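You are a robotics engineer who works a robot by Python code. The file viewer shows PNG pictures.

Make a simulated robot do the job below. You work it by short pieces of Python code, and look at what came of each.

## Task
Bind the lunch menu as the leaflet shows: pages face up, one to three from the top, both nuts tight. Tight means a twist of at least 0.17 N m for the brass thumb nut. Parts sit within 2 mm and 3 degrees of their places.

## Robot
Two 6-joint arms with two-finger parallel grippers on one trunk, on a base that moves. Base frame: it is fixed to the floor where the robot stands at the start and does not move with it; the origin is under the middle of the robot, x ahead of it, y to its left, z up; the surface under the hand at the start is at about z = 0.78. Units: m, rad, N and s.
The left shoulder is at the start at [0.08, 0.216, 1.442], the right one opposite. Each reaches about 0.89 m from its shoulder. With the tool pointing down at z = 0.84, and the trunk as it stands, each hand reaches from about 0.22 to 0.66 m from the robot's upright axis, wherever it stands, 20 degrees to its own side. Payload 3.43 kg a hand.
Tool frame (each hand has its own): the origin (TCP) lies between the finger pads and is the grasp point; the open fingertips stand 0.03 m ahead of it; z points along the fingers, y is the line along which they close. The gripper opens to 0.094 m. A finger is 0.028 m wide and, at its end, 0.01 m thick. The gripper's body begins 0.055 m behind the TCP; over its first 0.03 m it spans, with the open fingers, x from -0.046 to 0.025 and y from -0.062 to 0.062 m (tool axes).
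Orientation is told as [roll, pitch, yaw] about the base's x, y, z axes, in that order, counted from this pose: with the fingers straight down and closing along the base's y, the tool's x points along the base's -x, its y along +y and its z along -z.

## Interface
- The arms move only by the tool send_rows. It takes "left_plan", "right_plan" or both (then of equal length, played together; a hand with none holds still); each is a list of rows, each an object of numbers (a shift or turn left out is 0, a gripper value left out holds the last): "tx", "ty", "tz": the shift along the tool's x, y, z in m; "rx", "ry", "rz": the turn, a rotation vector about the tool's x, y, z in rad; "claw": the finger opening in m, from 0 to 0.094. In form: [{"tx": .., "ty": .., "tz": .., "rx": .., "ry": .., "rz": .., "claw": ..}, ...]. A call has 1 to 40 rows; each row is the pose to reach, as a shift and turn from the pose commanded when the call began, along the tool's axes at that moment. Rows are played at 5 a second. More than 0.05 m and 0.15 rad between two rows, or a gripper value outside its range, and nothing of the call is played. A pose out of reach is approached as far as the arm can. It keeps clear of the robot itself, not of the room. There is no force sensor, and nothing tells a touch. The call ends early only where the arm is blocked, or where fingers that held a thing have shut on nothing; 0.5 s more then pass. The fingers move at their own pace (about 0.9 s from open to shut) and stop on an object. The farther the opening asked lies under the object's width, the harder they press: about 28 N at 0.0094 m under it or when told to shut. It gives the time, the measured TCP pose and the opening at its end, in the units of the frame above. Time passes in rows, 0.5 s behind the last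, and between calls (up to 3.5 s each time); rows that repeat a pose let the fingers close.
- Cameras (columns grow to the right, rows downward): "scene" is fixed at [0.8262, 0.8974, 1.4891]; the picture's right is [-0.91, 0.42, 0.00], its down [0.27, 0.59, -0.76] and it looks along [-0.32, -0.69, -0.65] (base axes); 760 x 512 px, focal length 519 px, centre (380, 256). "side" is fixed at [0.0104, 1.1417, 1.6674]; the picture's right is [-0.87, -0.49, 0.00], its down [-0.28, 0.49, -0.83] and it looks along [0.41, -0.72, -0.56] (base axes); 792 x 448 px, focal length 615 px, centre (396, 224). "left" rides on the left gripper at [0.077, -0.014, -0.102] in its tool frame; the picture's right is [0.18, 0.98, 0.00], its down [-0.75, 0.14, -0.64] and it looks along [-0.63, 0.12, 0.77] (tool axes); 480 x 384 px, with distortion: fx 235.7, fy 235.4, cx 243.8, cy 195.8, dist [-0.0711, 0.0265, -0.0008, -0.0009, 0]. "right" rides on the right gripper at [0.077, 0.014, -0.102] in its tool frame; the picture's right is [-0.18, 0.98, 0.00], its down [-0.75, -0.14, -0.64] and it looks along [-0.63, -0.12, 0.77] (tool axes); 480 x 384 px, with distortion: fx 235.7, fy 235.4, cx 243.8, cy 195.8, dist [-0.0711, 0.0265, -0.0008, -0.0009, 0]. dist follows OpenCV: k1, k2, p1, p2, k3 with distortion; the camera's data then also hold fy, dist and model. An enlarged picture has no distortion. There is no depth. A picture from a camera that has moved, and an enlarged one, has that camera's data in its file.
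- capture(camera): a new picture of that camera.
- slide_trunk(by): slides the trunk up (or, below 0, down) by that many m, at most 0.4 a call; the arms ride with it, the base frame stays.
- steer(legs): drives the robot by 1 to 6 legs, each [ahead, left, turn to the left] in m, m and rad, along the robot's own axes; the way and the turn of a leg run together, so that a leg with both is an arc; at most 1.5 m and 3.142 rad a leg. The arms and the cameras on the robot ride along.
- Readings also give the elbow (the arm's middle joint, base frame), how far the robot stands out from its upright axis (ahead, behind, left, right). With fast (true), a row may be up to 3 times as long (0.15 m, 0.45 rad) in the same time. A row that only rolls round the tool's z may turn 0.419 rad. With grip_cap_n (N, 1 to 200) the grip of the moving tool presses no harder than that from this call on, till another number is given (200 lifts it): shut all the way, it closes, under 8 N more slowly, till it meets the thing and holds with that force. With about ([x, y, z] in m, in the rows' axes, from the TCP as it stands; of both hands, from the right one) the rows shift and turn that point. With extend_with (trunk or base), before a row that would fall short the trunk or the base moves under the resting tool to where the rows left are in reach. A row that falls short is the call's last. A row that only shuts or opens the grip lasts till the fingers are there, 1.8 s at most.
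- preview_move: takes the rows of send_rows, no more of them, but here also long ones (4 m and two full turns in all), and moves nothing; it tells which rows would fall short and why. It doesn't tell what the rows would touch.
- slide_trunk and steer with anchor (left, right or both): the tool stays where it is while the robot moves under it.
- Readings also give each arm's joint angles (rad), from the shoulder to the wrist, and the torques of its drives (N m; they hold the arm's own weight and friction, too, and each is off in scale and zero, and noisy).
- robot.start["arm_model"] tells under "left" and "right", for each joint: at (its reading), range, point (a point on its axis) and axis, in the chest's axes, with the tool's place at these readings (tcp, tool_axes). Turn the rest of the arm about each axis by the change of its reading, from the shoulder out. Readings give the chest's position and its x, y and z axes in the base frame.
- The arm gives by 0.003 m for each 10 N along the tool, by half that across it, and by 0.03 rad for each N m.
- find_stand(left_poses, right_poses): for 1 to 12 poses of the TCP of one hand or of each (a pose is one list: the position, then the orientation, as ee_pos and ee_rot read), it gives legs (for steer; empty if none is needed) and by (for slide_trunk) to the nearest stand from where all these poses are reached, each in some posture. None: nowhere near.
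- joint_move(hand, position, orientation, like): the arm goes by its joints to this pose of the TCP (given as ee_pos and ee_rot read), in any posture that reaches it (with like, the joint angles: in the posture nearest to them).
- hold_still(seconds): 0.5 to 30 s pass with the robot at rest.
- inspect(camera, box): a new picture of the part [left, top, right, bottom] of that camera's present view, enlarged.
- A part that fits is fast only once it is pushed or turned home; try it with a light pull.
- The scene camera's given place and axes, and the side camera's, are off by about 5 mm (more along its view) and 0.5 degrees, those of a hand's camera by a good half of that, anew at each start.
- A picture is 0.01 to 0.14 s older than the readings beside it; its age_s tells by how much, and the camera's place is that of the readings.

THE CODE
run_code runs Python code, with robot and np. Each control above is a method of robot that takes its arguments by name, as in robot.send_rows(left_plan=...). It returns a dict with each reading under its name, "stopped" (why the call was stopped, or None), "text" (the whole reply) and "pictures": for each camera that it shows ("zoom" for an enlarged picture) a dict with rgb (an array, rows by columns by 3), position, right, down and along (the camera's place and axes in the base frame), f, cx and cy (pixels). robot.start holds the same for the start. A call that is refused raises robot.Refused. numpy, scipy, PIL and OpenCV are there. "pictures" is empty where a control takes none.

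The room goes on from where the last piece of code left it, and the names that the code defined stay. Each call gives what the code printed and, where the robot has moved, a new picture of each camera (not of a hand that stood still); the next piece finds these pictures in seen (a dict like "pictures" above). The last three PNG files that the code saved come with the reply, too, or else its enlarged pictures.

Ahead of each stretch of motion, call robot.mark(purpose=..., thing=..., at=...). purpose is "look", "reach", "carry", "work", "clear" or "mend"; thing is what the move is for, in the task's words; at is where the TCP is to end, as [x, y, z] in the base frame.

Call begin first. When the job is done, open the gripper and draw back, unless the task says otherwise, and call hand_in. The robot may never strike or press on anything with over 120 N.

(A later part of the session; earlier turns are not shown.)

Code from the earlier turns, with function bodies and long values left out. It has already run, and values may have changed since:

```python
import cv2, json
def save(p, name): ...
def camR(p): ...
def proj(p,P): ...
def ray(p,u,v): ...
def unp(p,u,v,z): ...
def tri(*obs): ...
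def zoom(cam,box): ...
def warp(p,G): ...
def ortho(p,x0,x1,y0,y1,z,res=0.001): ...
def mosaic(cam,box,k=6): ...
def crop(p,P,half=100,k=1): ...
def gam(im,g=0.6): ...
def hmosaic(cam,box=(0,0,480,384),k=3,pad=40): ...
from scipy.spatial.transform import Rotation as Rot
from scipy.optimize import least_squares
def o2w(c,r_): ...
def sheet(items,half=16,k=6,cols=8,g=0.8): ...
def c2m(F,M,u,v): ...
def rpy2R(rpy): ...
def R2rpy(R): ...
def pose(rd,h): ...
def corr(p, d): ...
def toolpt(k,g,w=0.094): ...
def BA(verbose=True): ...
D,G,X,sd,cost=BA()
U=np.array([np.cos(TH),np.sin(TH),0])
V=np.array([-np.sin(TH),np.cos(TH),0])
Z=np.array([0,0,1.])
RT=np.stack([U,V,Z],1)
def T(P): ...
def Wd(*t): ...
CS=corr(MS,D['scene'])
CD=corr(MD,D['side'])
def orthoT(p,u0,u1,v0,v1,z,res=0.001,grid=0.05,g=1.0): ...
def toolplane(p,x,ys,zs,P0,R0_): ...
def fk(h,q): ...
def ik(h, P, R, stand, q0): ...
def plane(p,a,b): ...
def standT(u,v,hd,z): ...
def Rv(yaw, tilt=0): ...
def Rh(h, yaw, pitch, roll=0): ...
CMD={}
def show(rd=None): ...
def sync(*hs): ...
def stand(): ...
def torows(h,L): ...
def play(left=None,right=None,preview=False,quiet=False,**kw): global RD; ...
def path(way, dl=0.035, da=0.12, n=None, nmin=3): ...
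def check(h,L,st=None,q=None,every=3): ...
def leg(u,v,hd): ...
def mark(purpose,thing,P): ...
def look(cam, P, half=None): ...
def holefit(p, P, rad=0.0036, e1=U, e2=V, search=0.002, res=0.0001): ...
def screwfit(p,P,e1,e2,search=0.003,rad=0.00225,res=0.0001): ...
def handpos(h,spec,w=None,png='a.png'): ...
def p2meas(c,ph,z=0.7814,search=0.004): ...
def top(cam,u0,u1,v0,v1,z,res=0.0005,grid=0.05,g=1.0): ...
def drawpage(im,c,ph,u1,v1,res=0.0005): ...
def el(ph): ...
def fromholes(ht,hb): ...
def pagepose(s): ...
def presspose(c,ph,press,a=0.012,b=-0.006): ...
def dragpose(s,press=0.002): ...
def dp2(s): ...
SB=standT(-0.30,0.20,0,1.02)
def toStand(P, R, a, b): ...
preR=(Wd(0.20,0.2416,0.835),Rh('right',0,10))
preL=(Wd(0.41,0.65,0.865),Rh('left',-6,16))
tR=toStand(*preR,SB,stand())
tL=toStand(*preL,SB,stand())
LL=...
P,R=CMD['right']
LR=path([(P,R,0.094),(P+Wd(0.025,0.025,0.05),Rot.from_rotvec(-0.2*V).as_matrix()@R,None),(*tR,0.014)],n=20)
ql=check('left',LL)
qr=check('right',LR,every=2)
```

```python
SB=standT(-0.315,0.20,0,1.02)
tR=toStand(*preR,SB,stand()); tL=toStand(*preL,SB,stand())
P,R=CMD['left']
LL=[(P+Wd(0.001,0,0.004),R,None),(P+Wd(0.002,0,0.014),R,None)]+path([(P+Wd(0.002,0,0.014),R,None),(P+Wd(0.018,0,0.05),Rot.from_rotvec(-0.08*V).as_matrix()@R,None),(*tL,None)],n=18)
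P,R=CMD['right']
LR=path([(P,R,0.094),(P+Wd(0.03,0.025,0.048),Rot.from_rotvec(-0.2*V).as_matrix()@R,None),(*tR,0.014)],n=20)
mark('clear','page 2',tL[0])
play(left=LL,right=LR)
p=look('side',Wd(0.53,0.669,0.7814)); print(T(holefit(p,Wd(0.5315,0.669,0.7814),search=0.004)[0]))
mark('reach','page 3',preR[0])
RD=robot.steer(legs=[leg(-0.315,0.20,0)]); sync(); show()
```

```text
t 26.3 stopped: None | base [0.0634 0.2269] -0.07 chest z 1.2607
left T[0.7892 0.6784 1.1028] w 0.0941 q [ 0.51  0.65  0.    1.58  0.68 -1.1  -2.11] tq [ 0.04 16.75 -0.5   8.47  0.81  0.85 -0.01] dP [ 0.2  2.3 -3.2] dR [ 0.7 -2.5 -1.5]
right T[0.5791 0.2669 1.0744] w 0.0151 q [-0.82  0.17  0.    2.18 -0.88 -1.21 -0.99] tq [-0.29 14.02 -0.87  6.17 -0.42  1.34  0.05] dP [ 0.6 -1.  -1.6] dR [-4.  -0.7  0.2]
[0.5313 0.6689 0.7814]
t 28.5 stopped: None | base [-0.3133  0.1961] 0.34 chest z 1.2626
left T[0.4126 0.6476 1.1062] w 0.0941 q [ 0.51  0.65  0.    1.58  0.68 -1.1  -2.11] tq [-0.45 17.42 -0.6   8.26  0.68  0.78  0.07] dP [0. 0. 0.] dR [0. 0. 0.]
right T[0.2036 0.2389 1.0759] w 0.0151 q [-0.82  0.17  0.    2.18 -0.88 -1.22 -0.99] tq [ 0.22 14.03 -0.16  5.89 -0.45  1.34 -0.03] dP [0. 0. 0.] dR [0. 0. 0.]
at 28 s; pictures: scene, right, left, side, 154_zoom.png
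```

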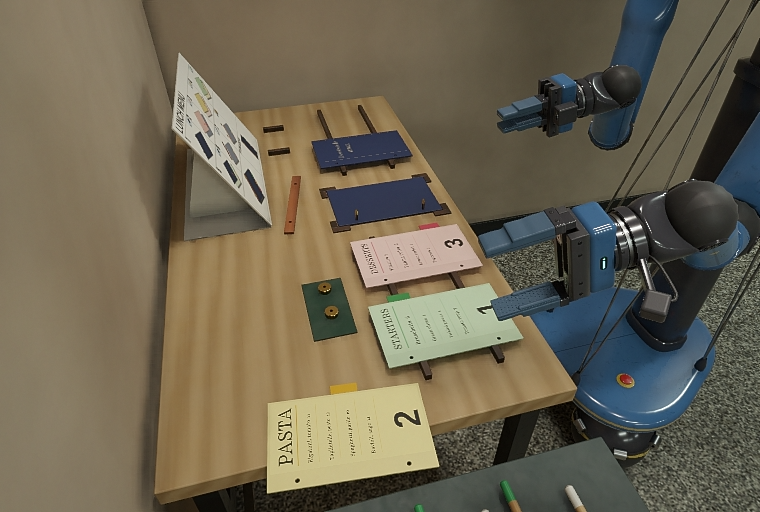

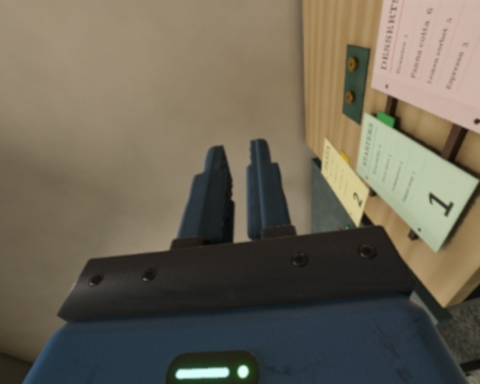

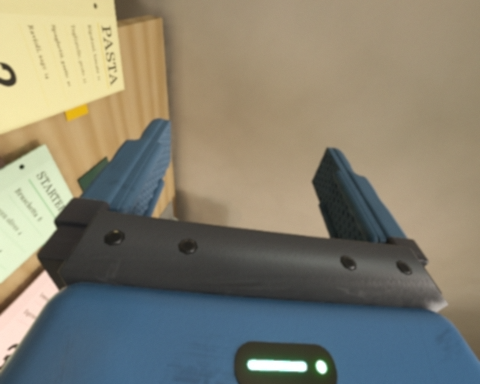

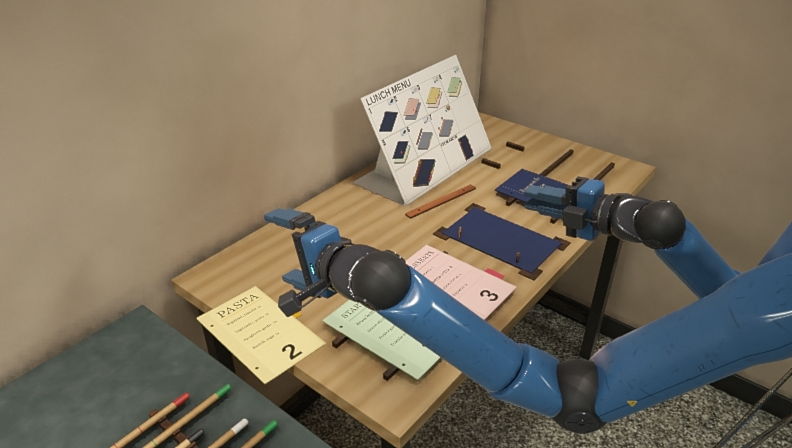

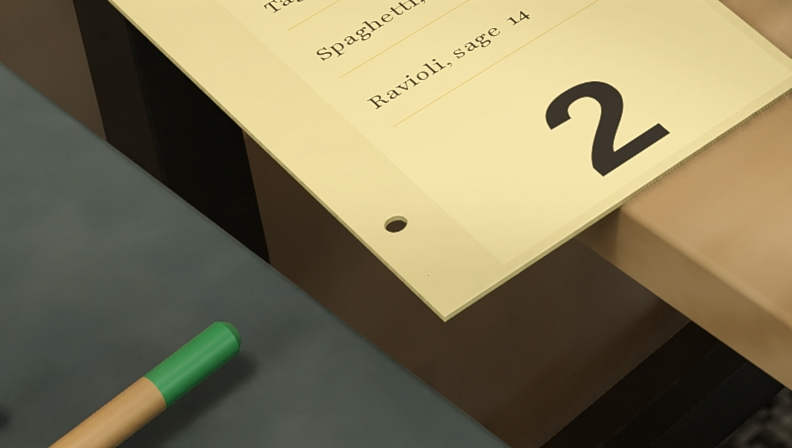

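```python
def vplane(p,P,half=0.008,z0=-0.004,z1=0.034,res=0.00005,g=0.6,lines=()):
    # picture on the upright plane through P that faces the camera
    d=P-p['position']; d[2]=0; d/=np.linalg.norm(d); rt=np.cross(d,Z)
    a=np.arange(-half,half+1e-9,res); zs=np.arange(z1,z0,-res)
    im=gam(warp(p,P+a[None,:,None]*rt+zs[:,None,None]*Z),g).copy()
    for x in (-0.003,0,0.003): im[::8,int(round((x+half)/res))]=(255,0,0)
    for z in np.arange(np.ceil((P[2]+z0)/0.005)*0.005,P[2]+z1,0.005):
        i=int((P[2]+z1-z)/res); im[i:i+1,::8]=(0,255,255); cv2.putText(im,'%.3f'%z,(0,i),0,0.4,(0,255,255))
    return im,rt
PT={'t':Wd(0.471,0.0812,0.7854),'b':Wd(0.3113,0.0805,0.7854)}
ims=[];REF={}
for k in PT:
    for cam in ('scene','side'):
        p=look(cam,PT[k]+[0,0,0.015]); REF[k,cam]=p; im,rt=vplane(p,PT[k]); ims.append(im); print(k,cam,T(rt))
save(np.hstack(ims),'a.png')
save(zoom('side',[340,50,510,210]),'b.png')
# rail end face, plane v = const
def facev(p,v,u0,u1,z0,z1,res=0.0001,g=0.6,step=0.005):
    us=np.arange(u1,u0,-res); zs=np.arange(z1,z0,-res)
    im=gam(warp(p,(us[None,:,None]*U+zs[:,None,None]*Z+v*V)),g).copy()
    for z in np.arange(np.ceil(z0/step)*step,z1,step):
        i=int(round((z1-z)/res)); im[i:i+1,::6]=(255,0,0); cv2.putText(im,'%.3f'%z,(0,i),0,0.4,(0,255,255))
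    for u in np.arange(np.ceil(u0/step/2)*step*2,u1,step*2):
        i=int(round((u1-u)/res)); im[::6,i:i+1]=(255,0,0); cv2.putText(im,'%.3f'%u,(i,10),0,0.4,(0,255,255))
    return im
save(np.hstack([facev(p,0.5378,0.312,0.342,0.772,0.802,0.00005) for p in (CS,CD)]),'c.png')
RD=robot.slide_trunk(by=-0.241); sync(); show()
```

```text
t scene [-0.9791  0.2036  0.    ]
t side [-0.85   -0.5267  0.    ]
b scene [-0.9355  0.3533  0.    ]
b side [-0.9062 -0.4228  0.    ]
t 31.9 stopped: None | base [-0.3131  0.1961] 0.34 chest z 1.0205
left T[0.4159 0.65   0.8644] w 0.0941 q [ 0.51  0.65  0.    1.58  0.68 -1.1  -2.11] tq [-0.34 16.3  -0.46  8.06  0.9   0.83 -0.02] dP [0. 0. 0.] dR [0. 0. 0.]
right T[0.206  0.2384 0.8347] w 0.0151 q [-0.82  0.18  0.    2.18 -0.89 -1.22 -0.99] tq [-0.84 13.31 -0.31  6.42 -0.54  1.41  0.04] dP [0. 0. 0.] dR [0. 0. 0.]
at 32 s; pictures: scene, right, left, side, a.png, b.png, c.png
```

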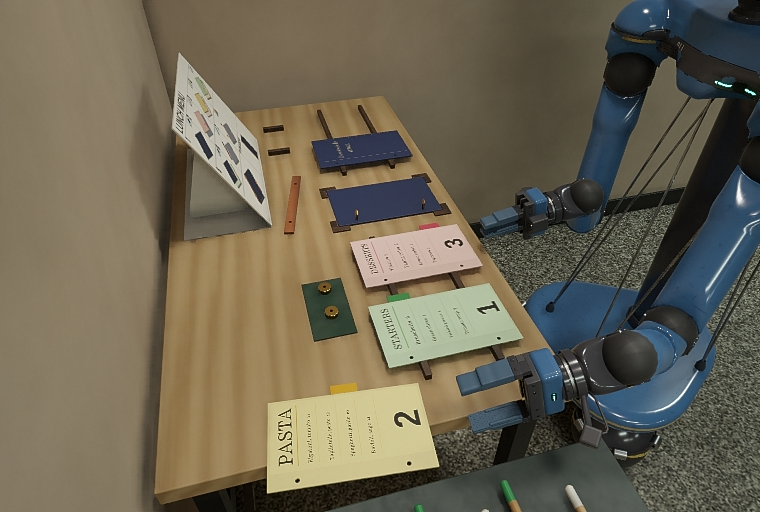

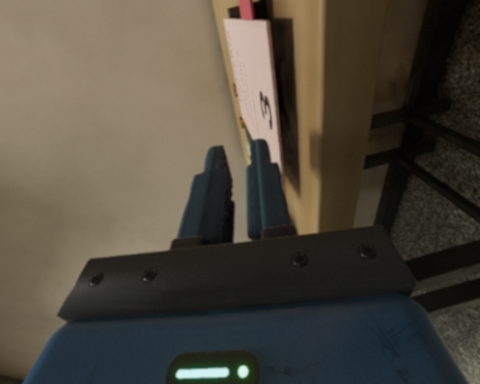

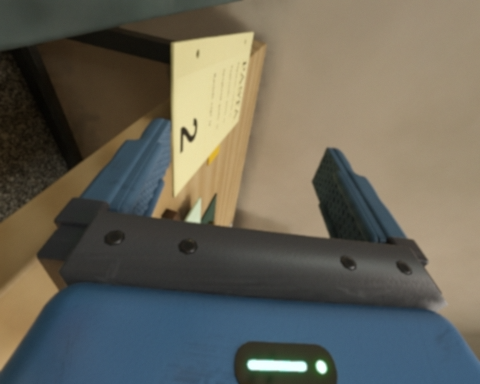

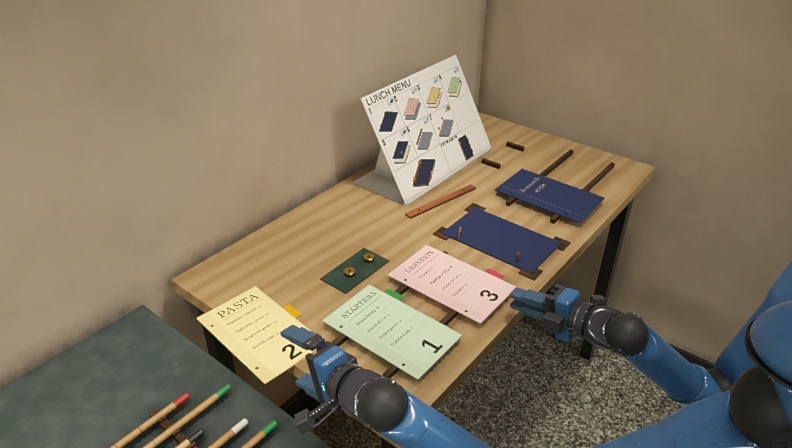

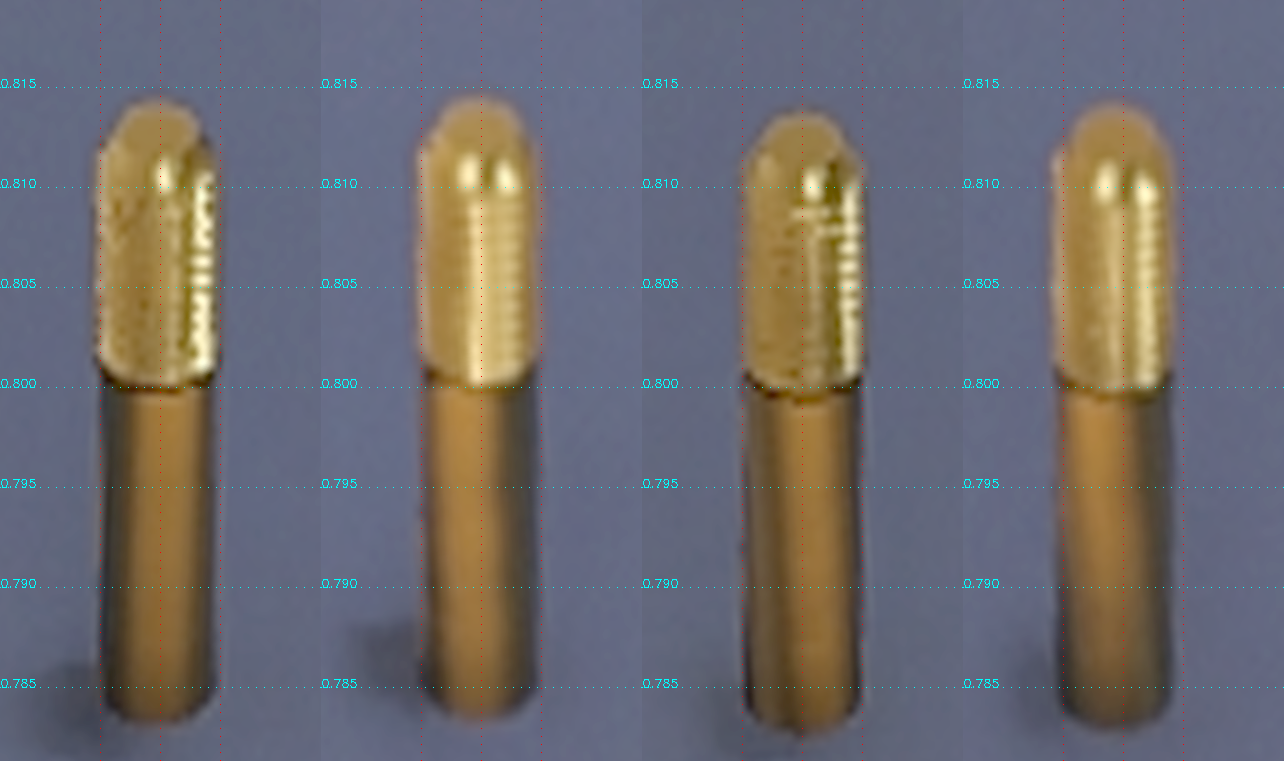

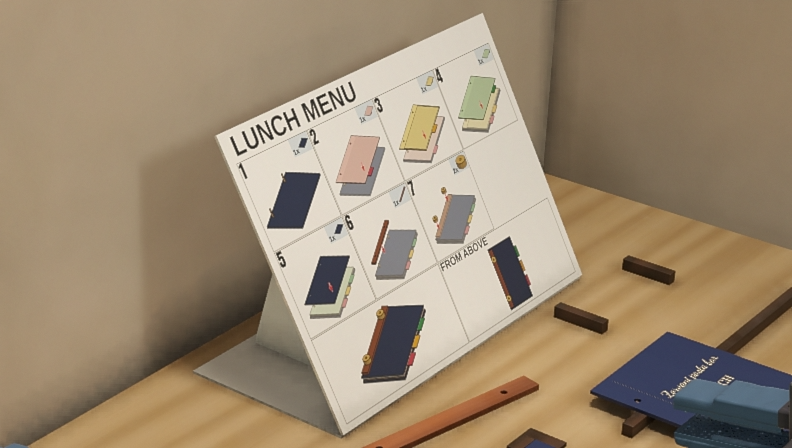

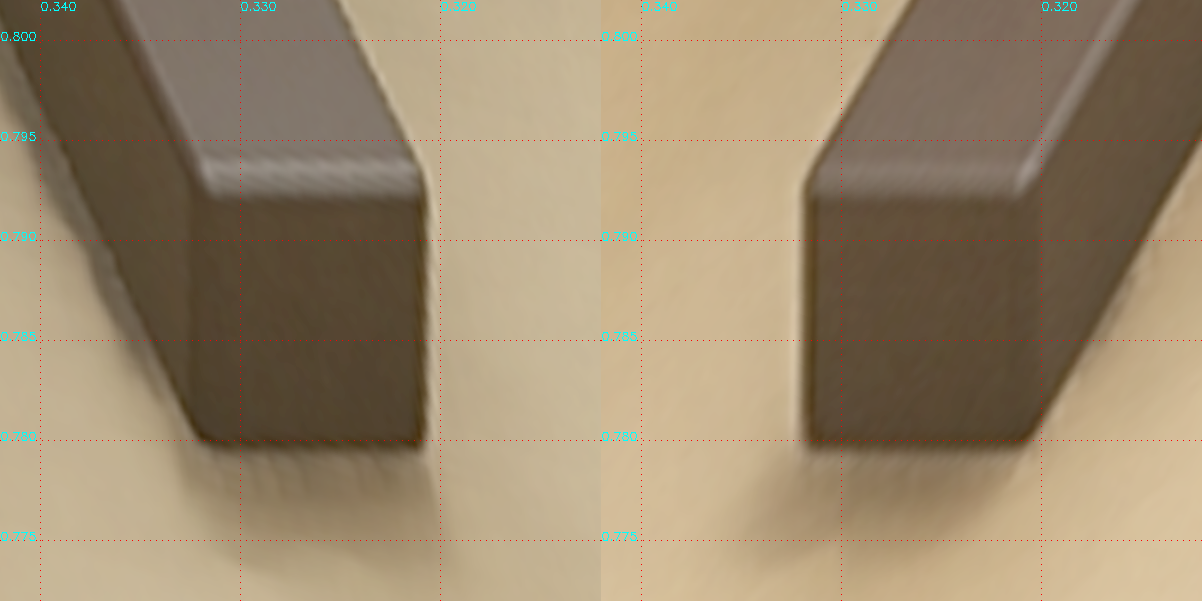

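```python
PT={'t':Wd(0.4712,0.0812,0.813),'b':Wd(0.3115,0.0812,0.813)}
Pm=handpos('right',{'scene':['um','up','c4'],'side':['um','up','c4']},png='b.png')
def Rfk(h):
    A=np.array(RD['chest axes']).T; p,R,_=fk(h,RD[h+'_joint angles']); return np.array(RD['chest position'])+A@p, Rot.from_matrix(A@R).as_matrix()
def ypr(h,R): return Rot.from_matrix(RT.T@R@(RT.T@Rh(h,0,0)).T).as_euler('ZYX',degrees=True).round(2)
print(ypr('right',pose(RD,'right')[1]),ypr('right',Rfk('right')[1]),T(Rfk('right')[0]))
for n_ in ('p3ht','p3hb'):
    print(n_,T(holefit(look('scene',X[n_]),X[n_])[0]))
```

```text
right seen - read [ 0.04  1.76 -0.61] res [-0.  -0.6  0.3 -0.7 -0.5 -0.1  7.7  1.3 -0.5 11.  -2.5 -1.2] T [0.206  0.2402 0.8341]
[-0.09  9.9  -0.23] [-0.28  9.81 -0.14] [0.2061 0.2382 0.8347]
p3ht [0.4643 0.3029 0.7955]
p3hb [0.3048 0.303  0.7955]
at 32 s; pictures: b.png
```

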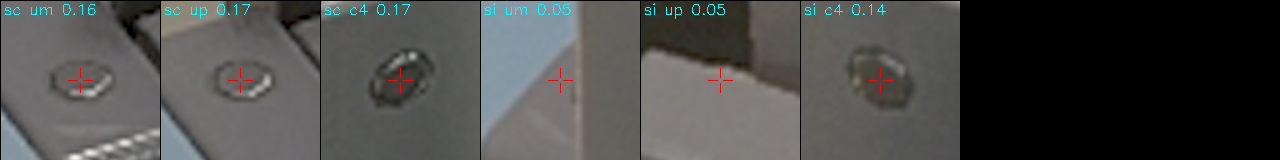

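```python
def handpos(h,spec,w=None,png=None,R=None):
    P,R_=pose(RD,h); R=R_ if R is None else R; w=RD[h+'_gripper_width'] if w is None else w; items=[];obs=[]
    for cam,ks in spec.items():
        p=look(cam,P+R@np.mean([toolpt(k,G,w) for k in ks],0))
        for k in ks:
            t=toolpt(k,G,w); e=(R[:,0],R[:,2]) if k[0] in 'su' else (R[:,1],R[:,2])
            Q,uv,s=screwfit(p,P+R@t,*e,search=0.005); items.append((f'{cam[:2]} {k} {s:.2f}',p['rgb'],uv))
            if s>0.095: obs.append((p,t,uv,cam[:2]+k))
    if png: save(sheet(items,16,5,g=0.55),png)
    s=least_squares(lambda x:np.concatenate([proj(p,P+x+R@t)-uv for p,t,uv,_ in obs]+[x/0.003]),np.zeros(3),x_scale=0.001,loss='soft_l1')
    print(h,'seen - read',(T(s.x)*1000).round(2),[o[3] for o in obs],'res',s.fun[:-3].round(1),'T',T(P+s.x))
    return P+s.x
SPR={'scene':['um','up','c4'],'side':['um','up','c4']}
CMD['right']=(Pm,Rh('right',-0.15,9.87,-0.18))
Pe=Wd(0.229,0.2416,0.8042)
play(right=path([(*CMD['right'],None),(Wd(0.220,0.2414,0.8085),Rh('right',0,10),None),(Pe,Rh('right',0,10),None)],n=5))
Pm=handpos('right',SPR,R=CMD['right'][1])
save(gam(zoom('right',[190,70,310,166])['rgb'],0.6),'a.png')
save(gam(look('scene',Wd(0.25,0.24,0.795))['rgb'],0.7),'b.png')
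```

```text
t 33.4 stopped: None | base [-0.3131  0.1961] 0.34 chest z 1.0205
left T[0.4149 0.6495 0.8646] w 0.0941 q [ 0.51  0.65  0.    1.58  0.68 -1.1  -2.11] tq [-0.12 16.79 -0.58  8.55  0.8   0.76  0.05] dP [-1.  -0.5  0.2] dR [0. 0. 0.]
right T[0.2296 0.2398 0.8027] w 0.0151 q [-0.78  0.17  0.    2.08 -0.89 -1.12 -0.92] tq [-0.81 14.17 -0.36  6.2  -0.54  1.43  0.07] dP [ 0.6 -1.8 -1.5] dR [-4.  -1.7 -0.9]
right seen - read [-1.    1.4   0.09] ['scum', 'scup', 'scc4', 'sic4'] res [ 0.4 -0.1  0.3  0.1 -0.8  0.1  0.  -0. ] T [0.2286 0.2412 0.8028]
at 33 s; pictures: scene, right, side, a.png, b.png
```

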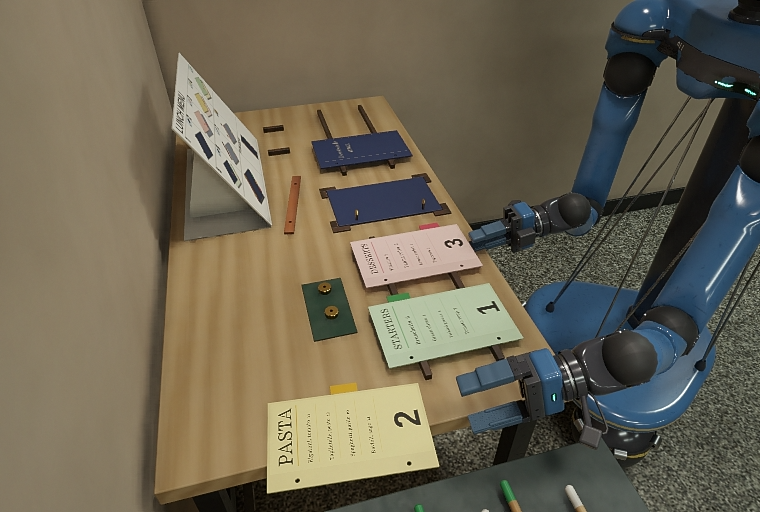

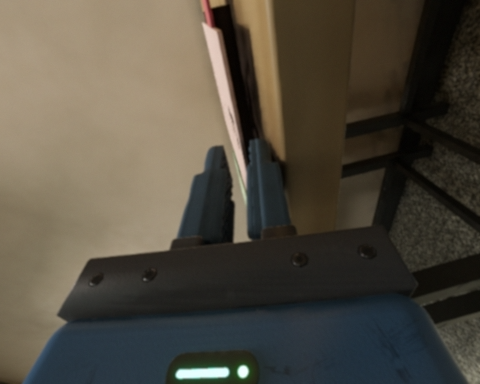

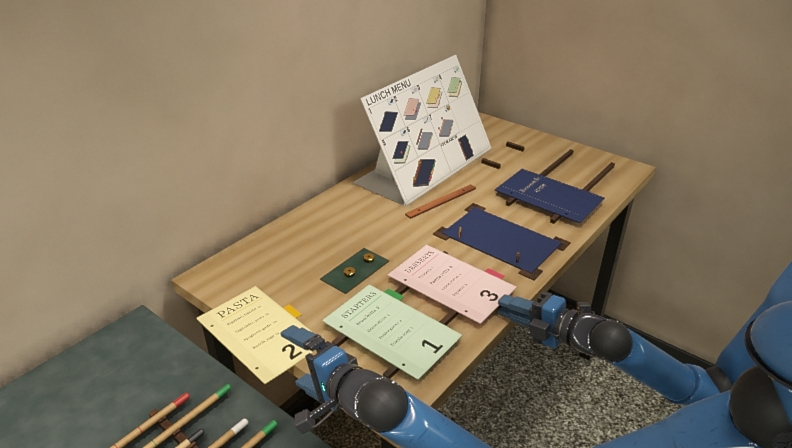

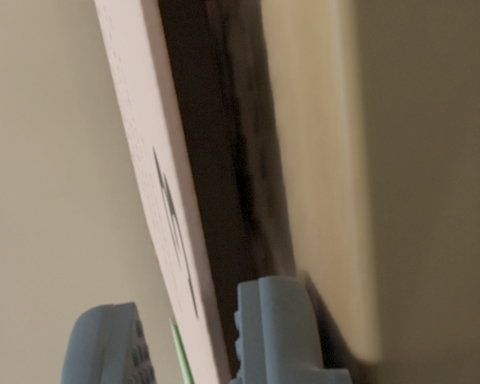

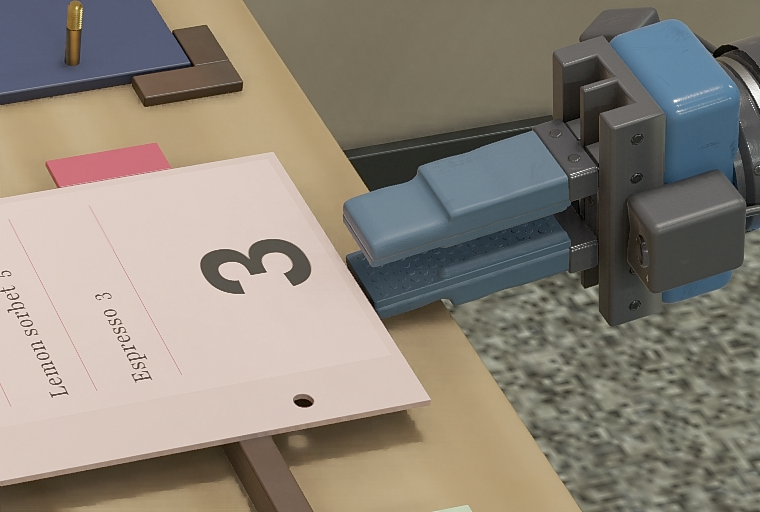

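```python
h='right'
L=[(Wd(0.236,0.2416,0.8047),Rh(h,0,10),None),(Wd(0.247,0.2416,0.8047),Rh(h,0,10),None),(Wd(0.2535,0.2416,0.8047),Rh(h,0,9.5),None),(Wd(0.2535,0.2416,0.8047),Rh(h,0,6),None),(Wd(0.253,0.2416,0.8047),Rh(h,0,2.6),None),(Wd(0.253,0.2416,0.8047),Rh(h,0,2.6),0.0)]
play(right=L)
def pageholes(Pt,Pb,rad=0.0035,search=0.006,png=None,cams=('scene','side')):
    out=[];items=[]
    for P in (Pt,Pb):
        o=[]
        for cam in cams:
            p=look(cam,P); Q,uv,rr,s_=holefit(p,P,rad,search=search); o.append((p,*uv)); items.append((f'{cam} {rr*1000:.2f} {s_:.2f}',p['rgb'],uv))
        Q,e=tri(*o); out.append(Q); print('hole',T(Q),e)
    if png: save(sheet(items,40,4),png)
    return out
save(gam(look('scene',Wd(0.27,0.24,0.795))['rgb'],0.7),'b.png')
H=pageholes(X['p3ht'],X['p3hb']+[0,0,0.007],png='a.png')
```

```text
t 35.5 stopped: None | base [-0.3131  0.1961] 0.34 chest z 1.0205
left T[0.4149 0.6495 0.8644] w 0.0941 q [ 0.51  0.65  0.    1.58  0.68 -1.1  -2.11] tq [-0.05 16.97  0.12  8.48  0.72  0.75  0.08] dP [-1.  -0.5  0. ] dR [0. 0. 0.]
right T[0.2535 0.2402 0.8031] w 0.0013 q [-0.74  0.16  0.    1.99 -1.   -0.94 -0.79] tq [ 0.09 14.58 -0.55  7.88 -0.52  1.22 -0.01] dP [ 0.5 -1.4 -1.6] dR [-1.  -3.6 -3.9]
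hole [0.4685 0.3032 0.7954] [0.0, 0.0]
hole [0.3091 0.3028 0.8016] [0.0001, 0.0001]
at 36 s; pictures: scene, right, side, b.png
```

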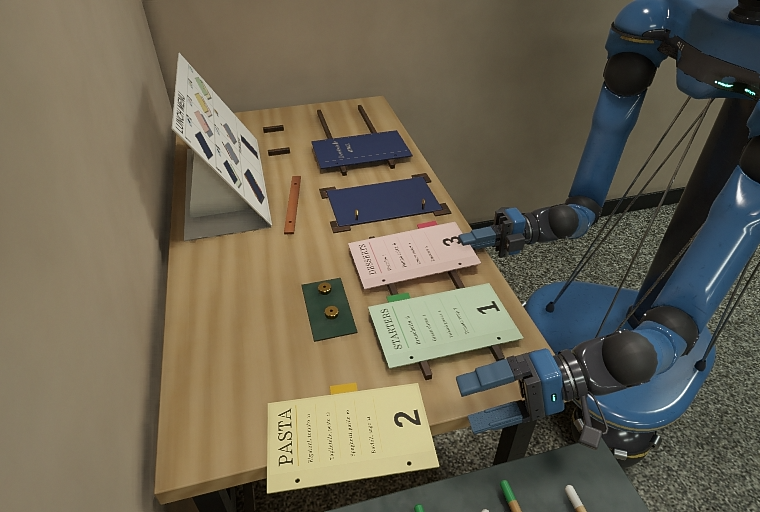

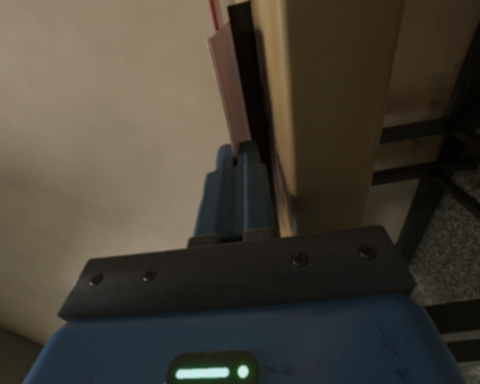

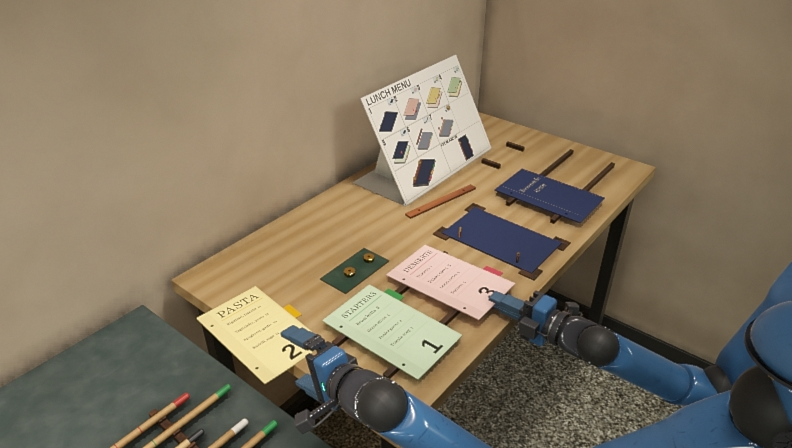

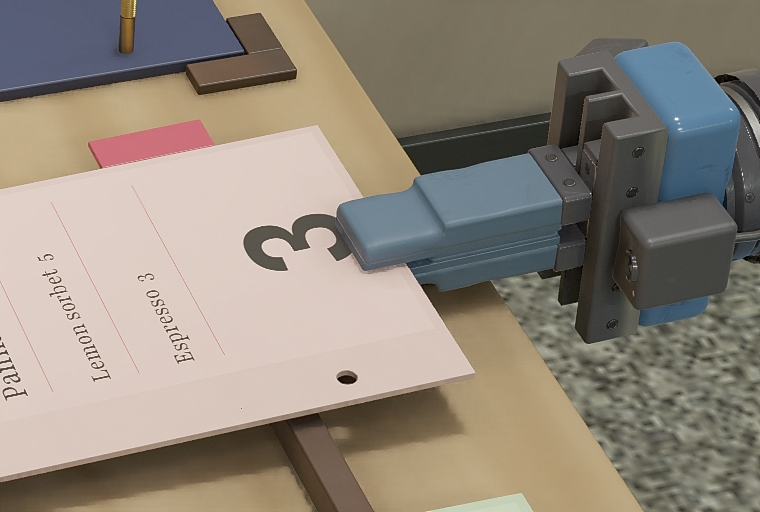

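```python
def intool(h,Hs): P,R=CMD[h]; return [R.T@(Q-P) for Q in Hs]
def held(h,Ht): P,R=CMD[h]; return [P+R@t for t in Ht]
HT=intool(h,H)
mark('carry','page 3',Wd(0.2555,0.02,0.80))
play(right=path([(*CMD[h],None),(Wd(0.253,0.236,0.818),Rh(h,0,0.5),None),(Wd(0.254,0.19,0.828),Rh(h,0,0),None)],n=5))
H=pageholes(*held(h,HT),search=0.010,png='a.png'); print([T(a-b) for a,b in zip(H,held(h,HT))])
```

```text
t 36.8 stopped: None | base [-0.3131  0.1961] 0.34 chest z 1.0205
left T[0.4174 0.6488 0.8625] w 0.0941 q [ 0.51  0.65  0.    1.58  0.68 -1.1  -2.11] tq [-0.84 17.17 -0.24  8.53  0.81  0.86  0.03] dP [ 1.5 -1.2 -1.9] dR [0. 0. 0.]
right T[0.2557 0.1867 0.828 ] w 0.0013 q [-0.62  0.1   0.    2.12 -0.87 -0.87 -0.92] tq [-0.21 13.77 -0.25  7.53 -0.42  1.6  -0.07] dP [ 1.7 -3.3  0. ] dR [-6.  -0.2 -0.9]
hole [0.4699 0.251  0.8276] [0.0001, 0.0001]
hole [0.3103 0.2502 0.8281] [0.0, 0.0]
[array([ 0.0001, -0.0006, -0.0009]), array([ 0.0002, -0.001 ,  0.0007])]
at 37 s; pictures: scene, right, side
```

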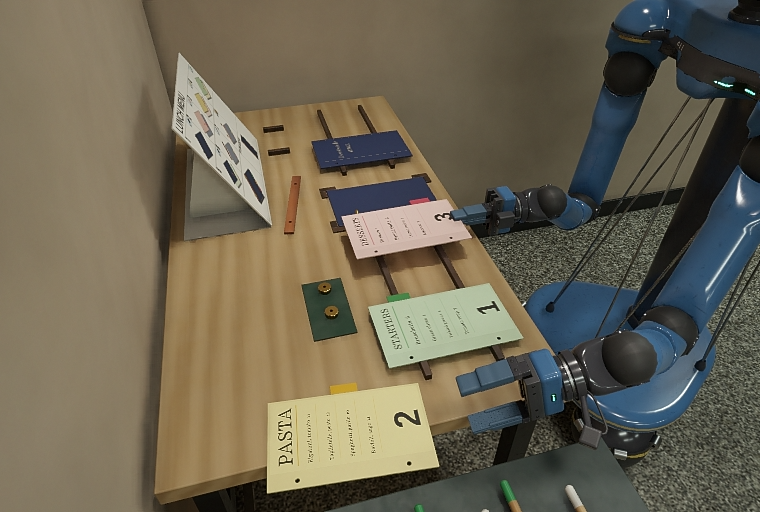

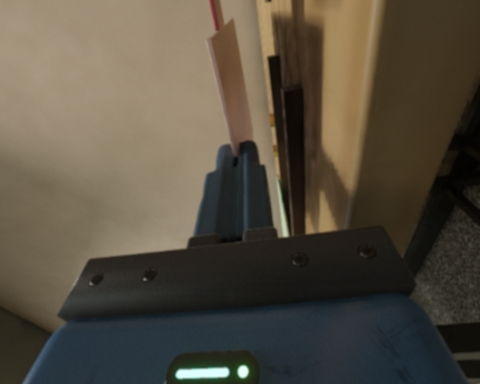

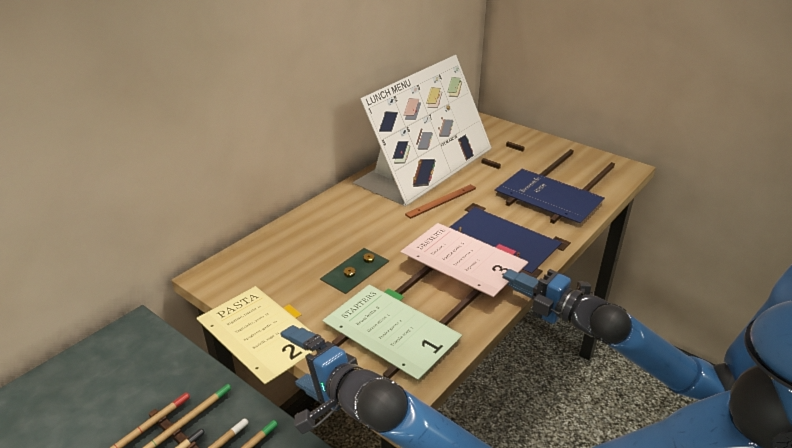

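```python
def align(h,H,zt,zb=None):
    Tt=PT['t'].copy();Tb=PT['b'].copy();Tt[2]=zt;Tb[2]=zt if zb is None else zb
    a=H[0]-H[1];b=Tt-Tb;a/=np.linalg.norm(a);b/=np.linalg.norm(b); ax=np.cross(a,b); s=np.linalg.norm(ax)
    Rd=Rot.from_rotvec(ax/max(s,1e-12)*np.arctan2(s,a@b)).as_matrix(); P,R=CMD[h]
    return (Tt+Tb)/2+Rd@(P-(H[0]+H[1])/2),Rd@R,None
def herr(H): print('hole - post mm',[(T(a-PT[k])*1000).round(2) for a,k in zip(H,'tb')])
def postpics(name='a.png',z=0.805):
    save(np.vstack([np.hstack([gam(crop(look(cam,np.r_[PT[k][:2],z]),np.r_[PT[k][:2],z],90,3)['rgb'],0.8) for k in 'tb']) for cam in ('scene','side')]),name)
HT=intool(h,H); tg=align(h,H,0.8185)
play(right=path([(*CMD[h],None),(tg[0]+Wd(0,0.03,0.006),tg[1],None),tg]))
H=pageholes(*held(h,HT)); herr(H); postpics()
```

```text
t 38.5 stopped: None | base [-0.3131  0.1961] 0.34 chest z 1.0205
left T[0.4174 0.6487 0.8626] w 0.0941 q [ 0.51  0.65  0.    1.58  0.68 -1.1  -2.11] tq [ 0.57 16.95 -0.38  8.6   0.78  0.75  0.12] dP [ 1.4 -1.3 -1.8] dR [0. 0. 0.]
right T[0.2553 0.019  0.8175] w 0.0013 q [-0.13 -0.08  0.    2.29 -0.23 -0.64 -1.39] tq [-1.    9.79 -0.19  7.76 -0.12  1.69  0.12] dP [ 0.3 -2.3 -0.7] dR [ 2. -6. -1.]
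hole [0.4701 0.0843 0.8191] [0.0001, 0.0001]
hole [0.3105 0.0838 0.8184] [0.0001, 0.0001]
hole - post mm [array([-1.13,  3.05,  6.13]), array([-1.02,  2.62,  5.38])]
at 39 s; pictures: scene, right, side, a.png
```

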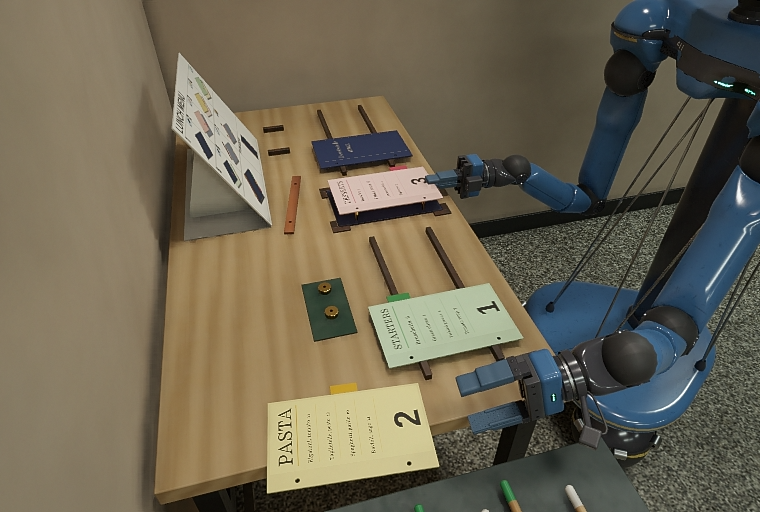

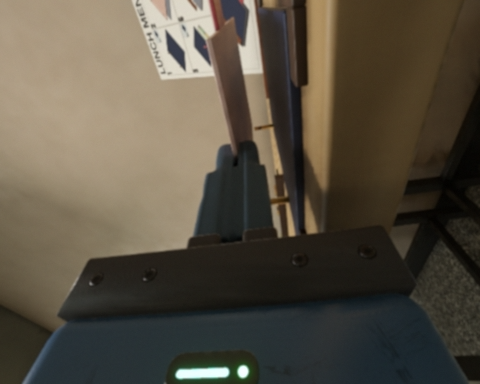

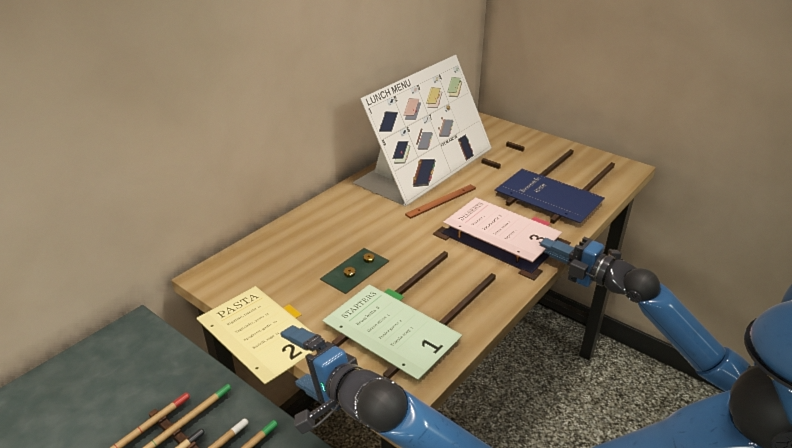

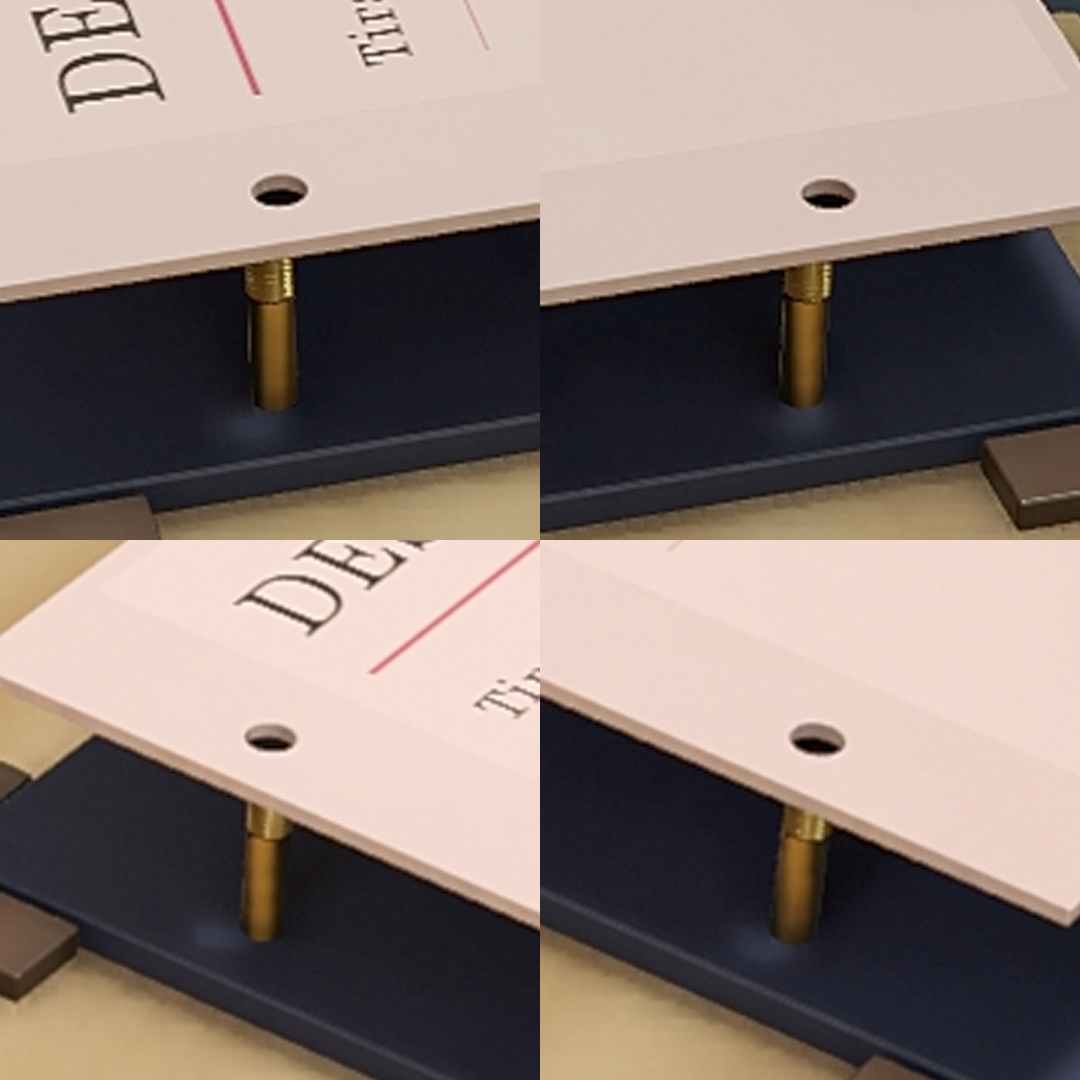

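```python
HT=intool(h,H); tg=align(h,H,0.8165)
play(right=path([(*CMD[h],None),tg],n=2),quiet=True)
H=pageholes(*held(h,HT),search=0.003); herr(H)
```

```text
hole [0.471  0.0797 0.8166] [0.0001, 0.0001]
hole [0.3114 0.0798 0.8166] [0.0001, 0.0001]
hole - post mm [array([-0.23, -1.54,  3.61]), array([-0.14, -1.41,  3.56])]
at 39 s; pictures: scene, side, 199_zoom.png, 200_zoom.png, 201_zoom.png
```

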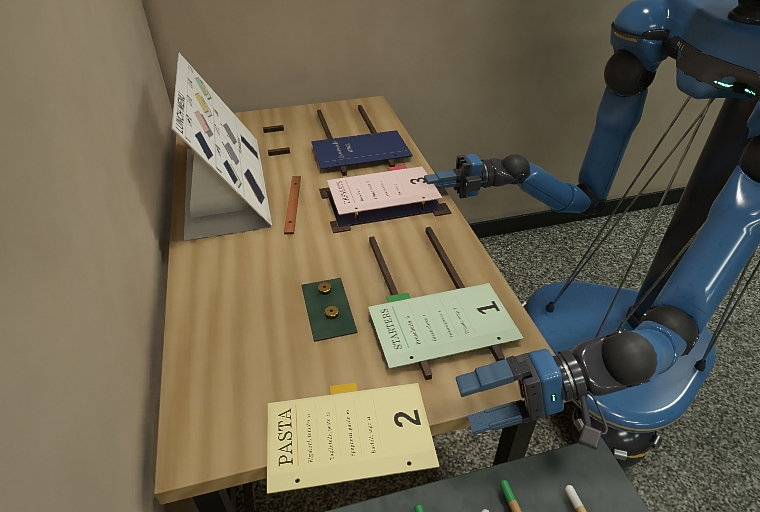

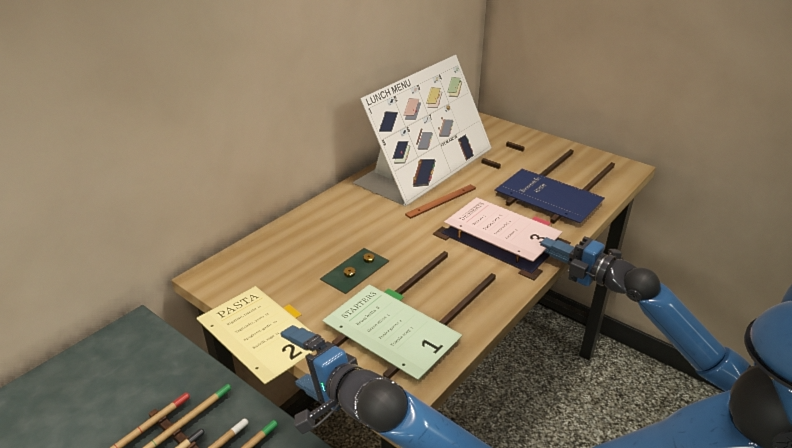

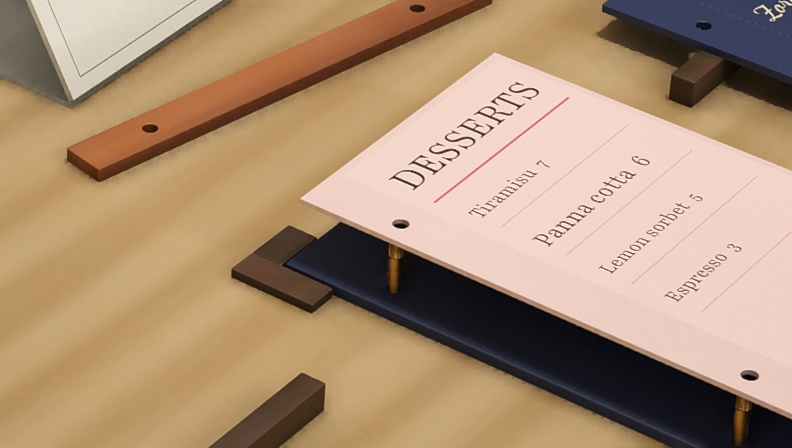

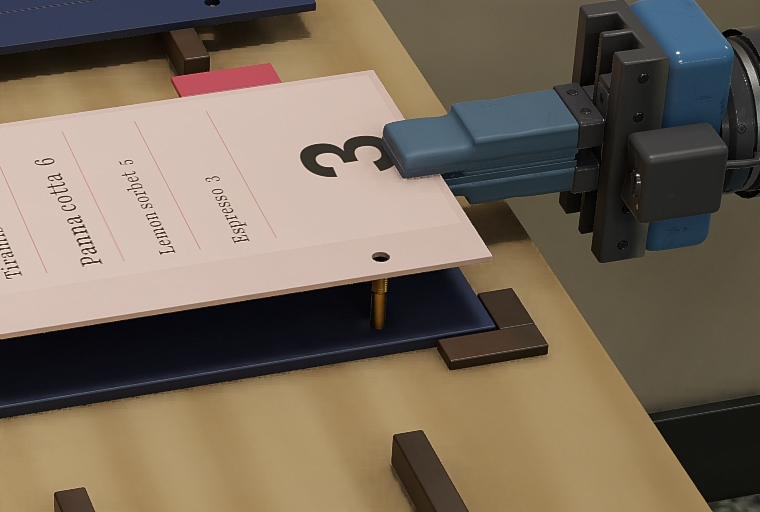

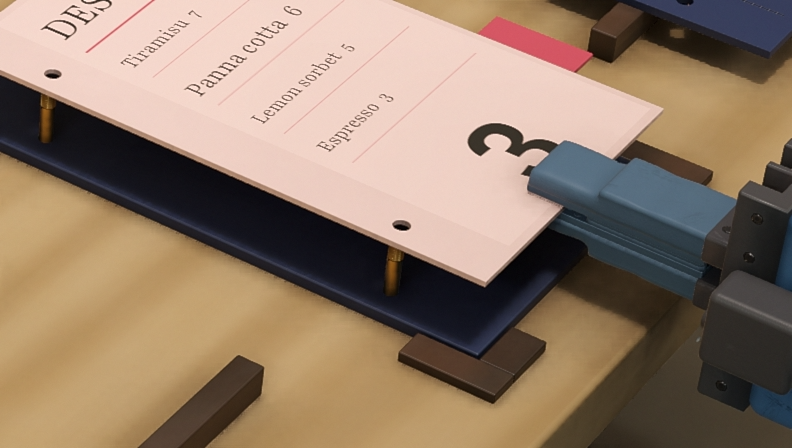

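```python
H=pageholes(*held(h,HT),search=0.003); herr(H); postpics(); r_=robot.capture(camera='side'); print({k:v for k,v in r_.items() if k!='pictures'}); show()
```

```text
hole [0.471  0.0797 0.8166] [0.0001, 0.0001]
hole [0.3114 0.0798 0.8166] [0.0001, 0.0001]
hole - post mm [array([-0.23, -1.54,  3.61]), array([-0.14, -1.41,  3.56])]
{'stopped': None, 'text': 'taken', 'taken': ''}
t 39.2 stopped: None | base [-0.3131  0.1961] 0.34 chest z 1.0205
left T[0.4175 0.6487 0.8626] w 0.0941 q [ 0.51  0.65  0.    1.58  0.68 -1.1  -2.11] tq [ 0.11 17.06 -0.45  8.77  0.73  0.76  0.04] dP [ 1.5 -1.3 -1.8] dR [0. 0. 0.]
right T[0.2557 0.0164 0.8155] w 0.0013 q [-0.12 -0.08  0.    2.29 -0.21 -0.66 -1.4 ] tq [-0.74 10.25 -0.56  7.6  -0.11  1.69 -0.04] dP [-0.1 -2.4 -1.1] dR [ 3.   2.3 -0.3]
at 39 s; pictures: a.png
```

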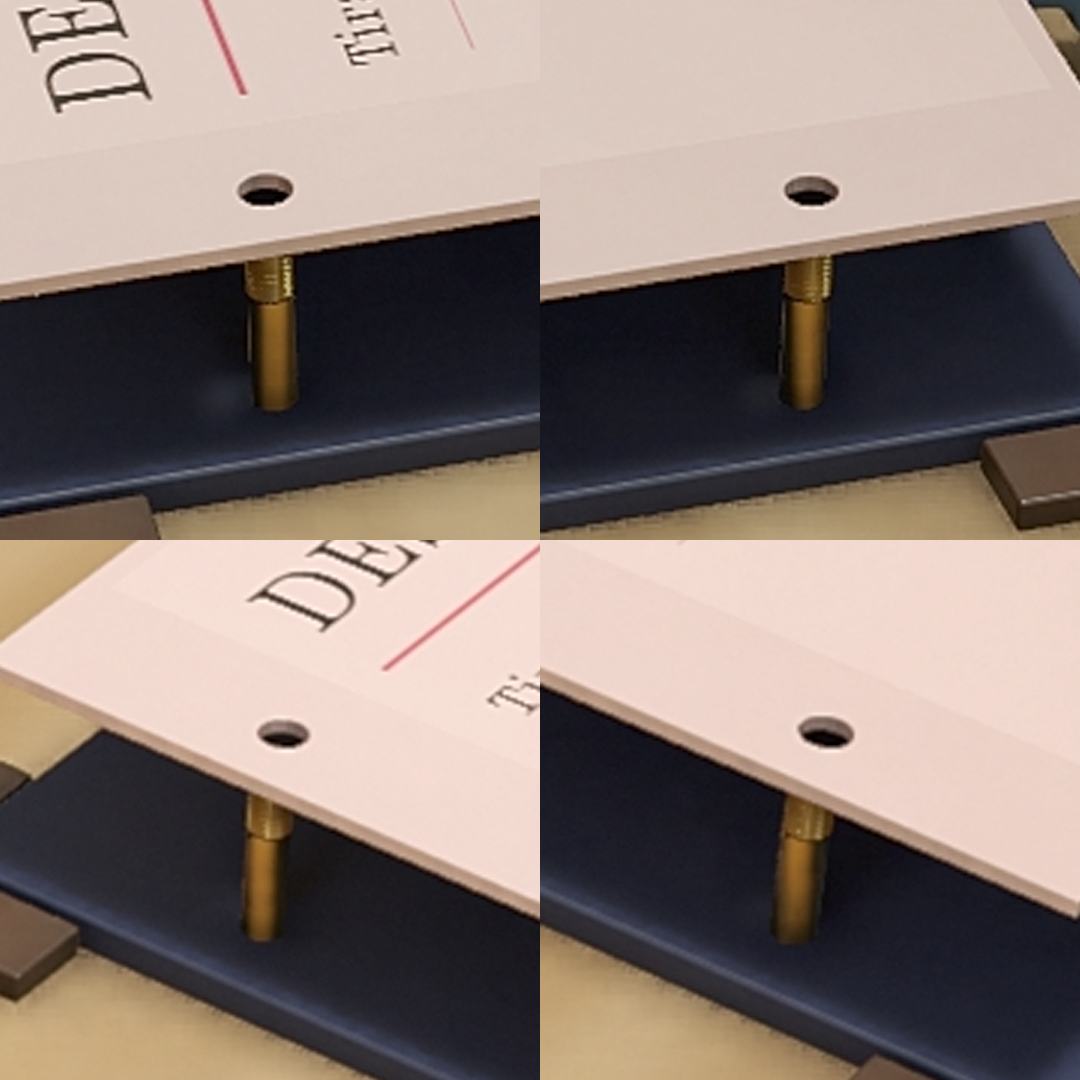

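```python
HT=intool(h,H); tg=align(h,H,0.8153)
play(right=path([(*CMD[h],None),tg],n=2),quiet=True)
H=pageholes(*held(h,HT),search=0.003); herr(H); postpics()
```

```text
hole [0.4717 0.0807 0.8148] [0.0001, 0.0001]
hole [0.3121 0.081  0.8159] [0.0001, 0.0001]
hole - post mm [array([ 0.55, -0.52,  1.82]), array([ 0.62, -0.25,  2.93])]
at 40 s; pictures: scene, side, a.png
```

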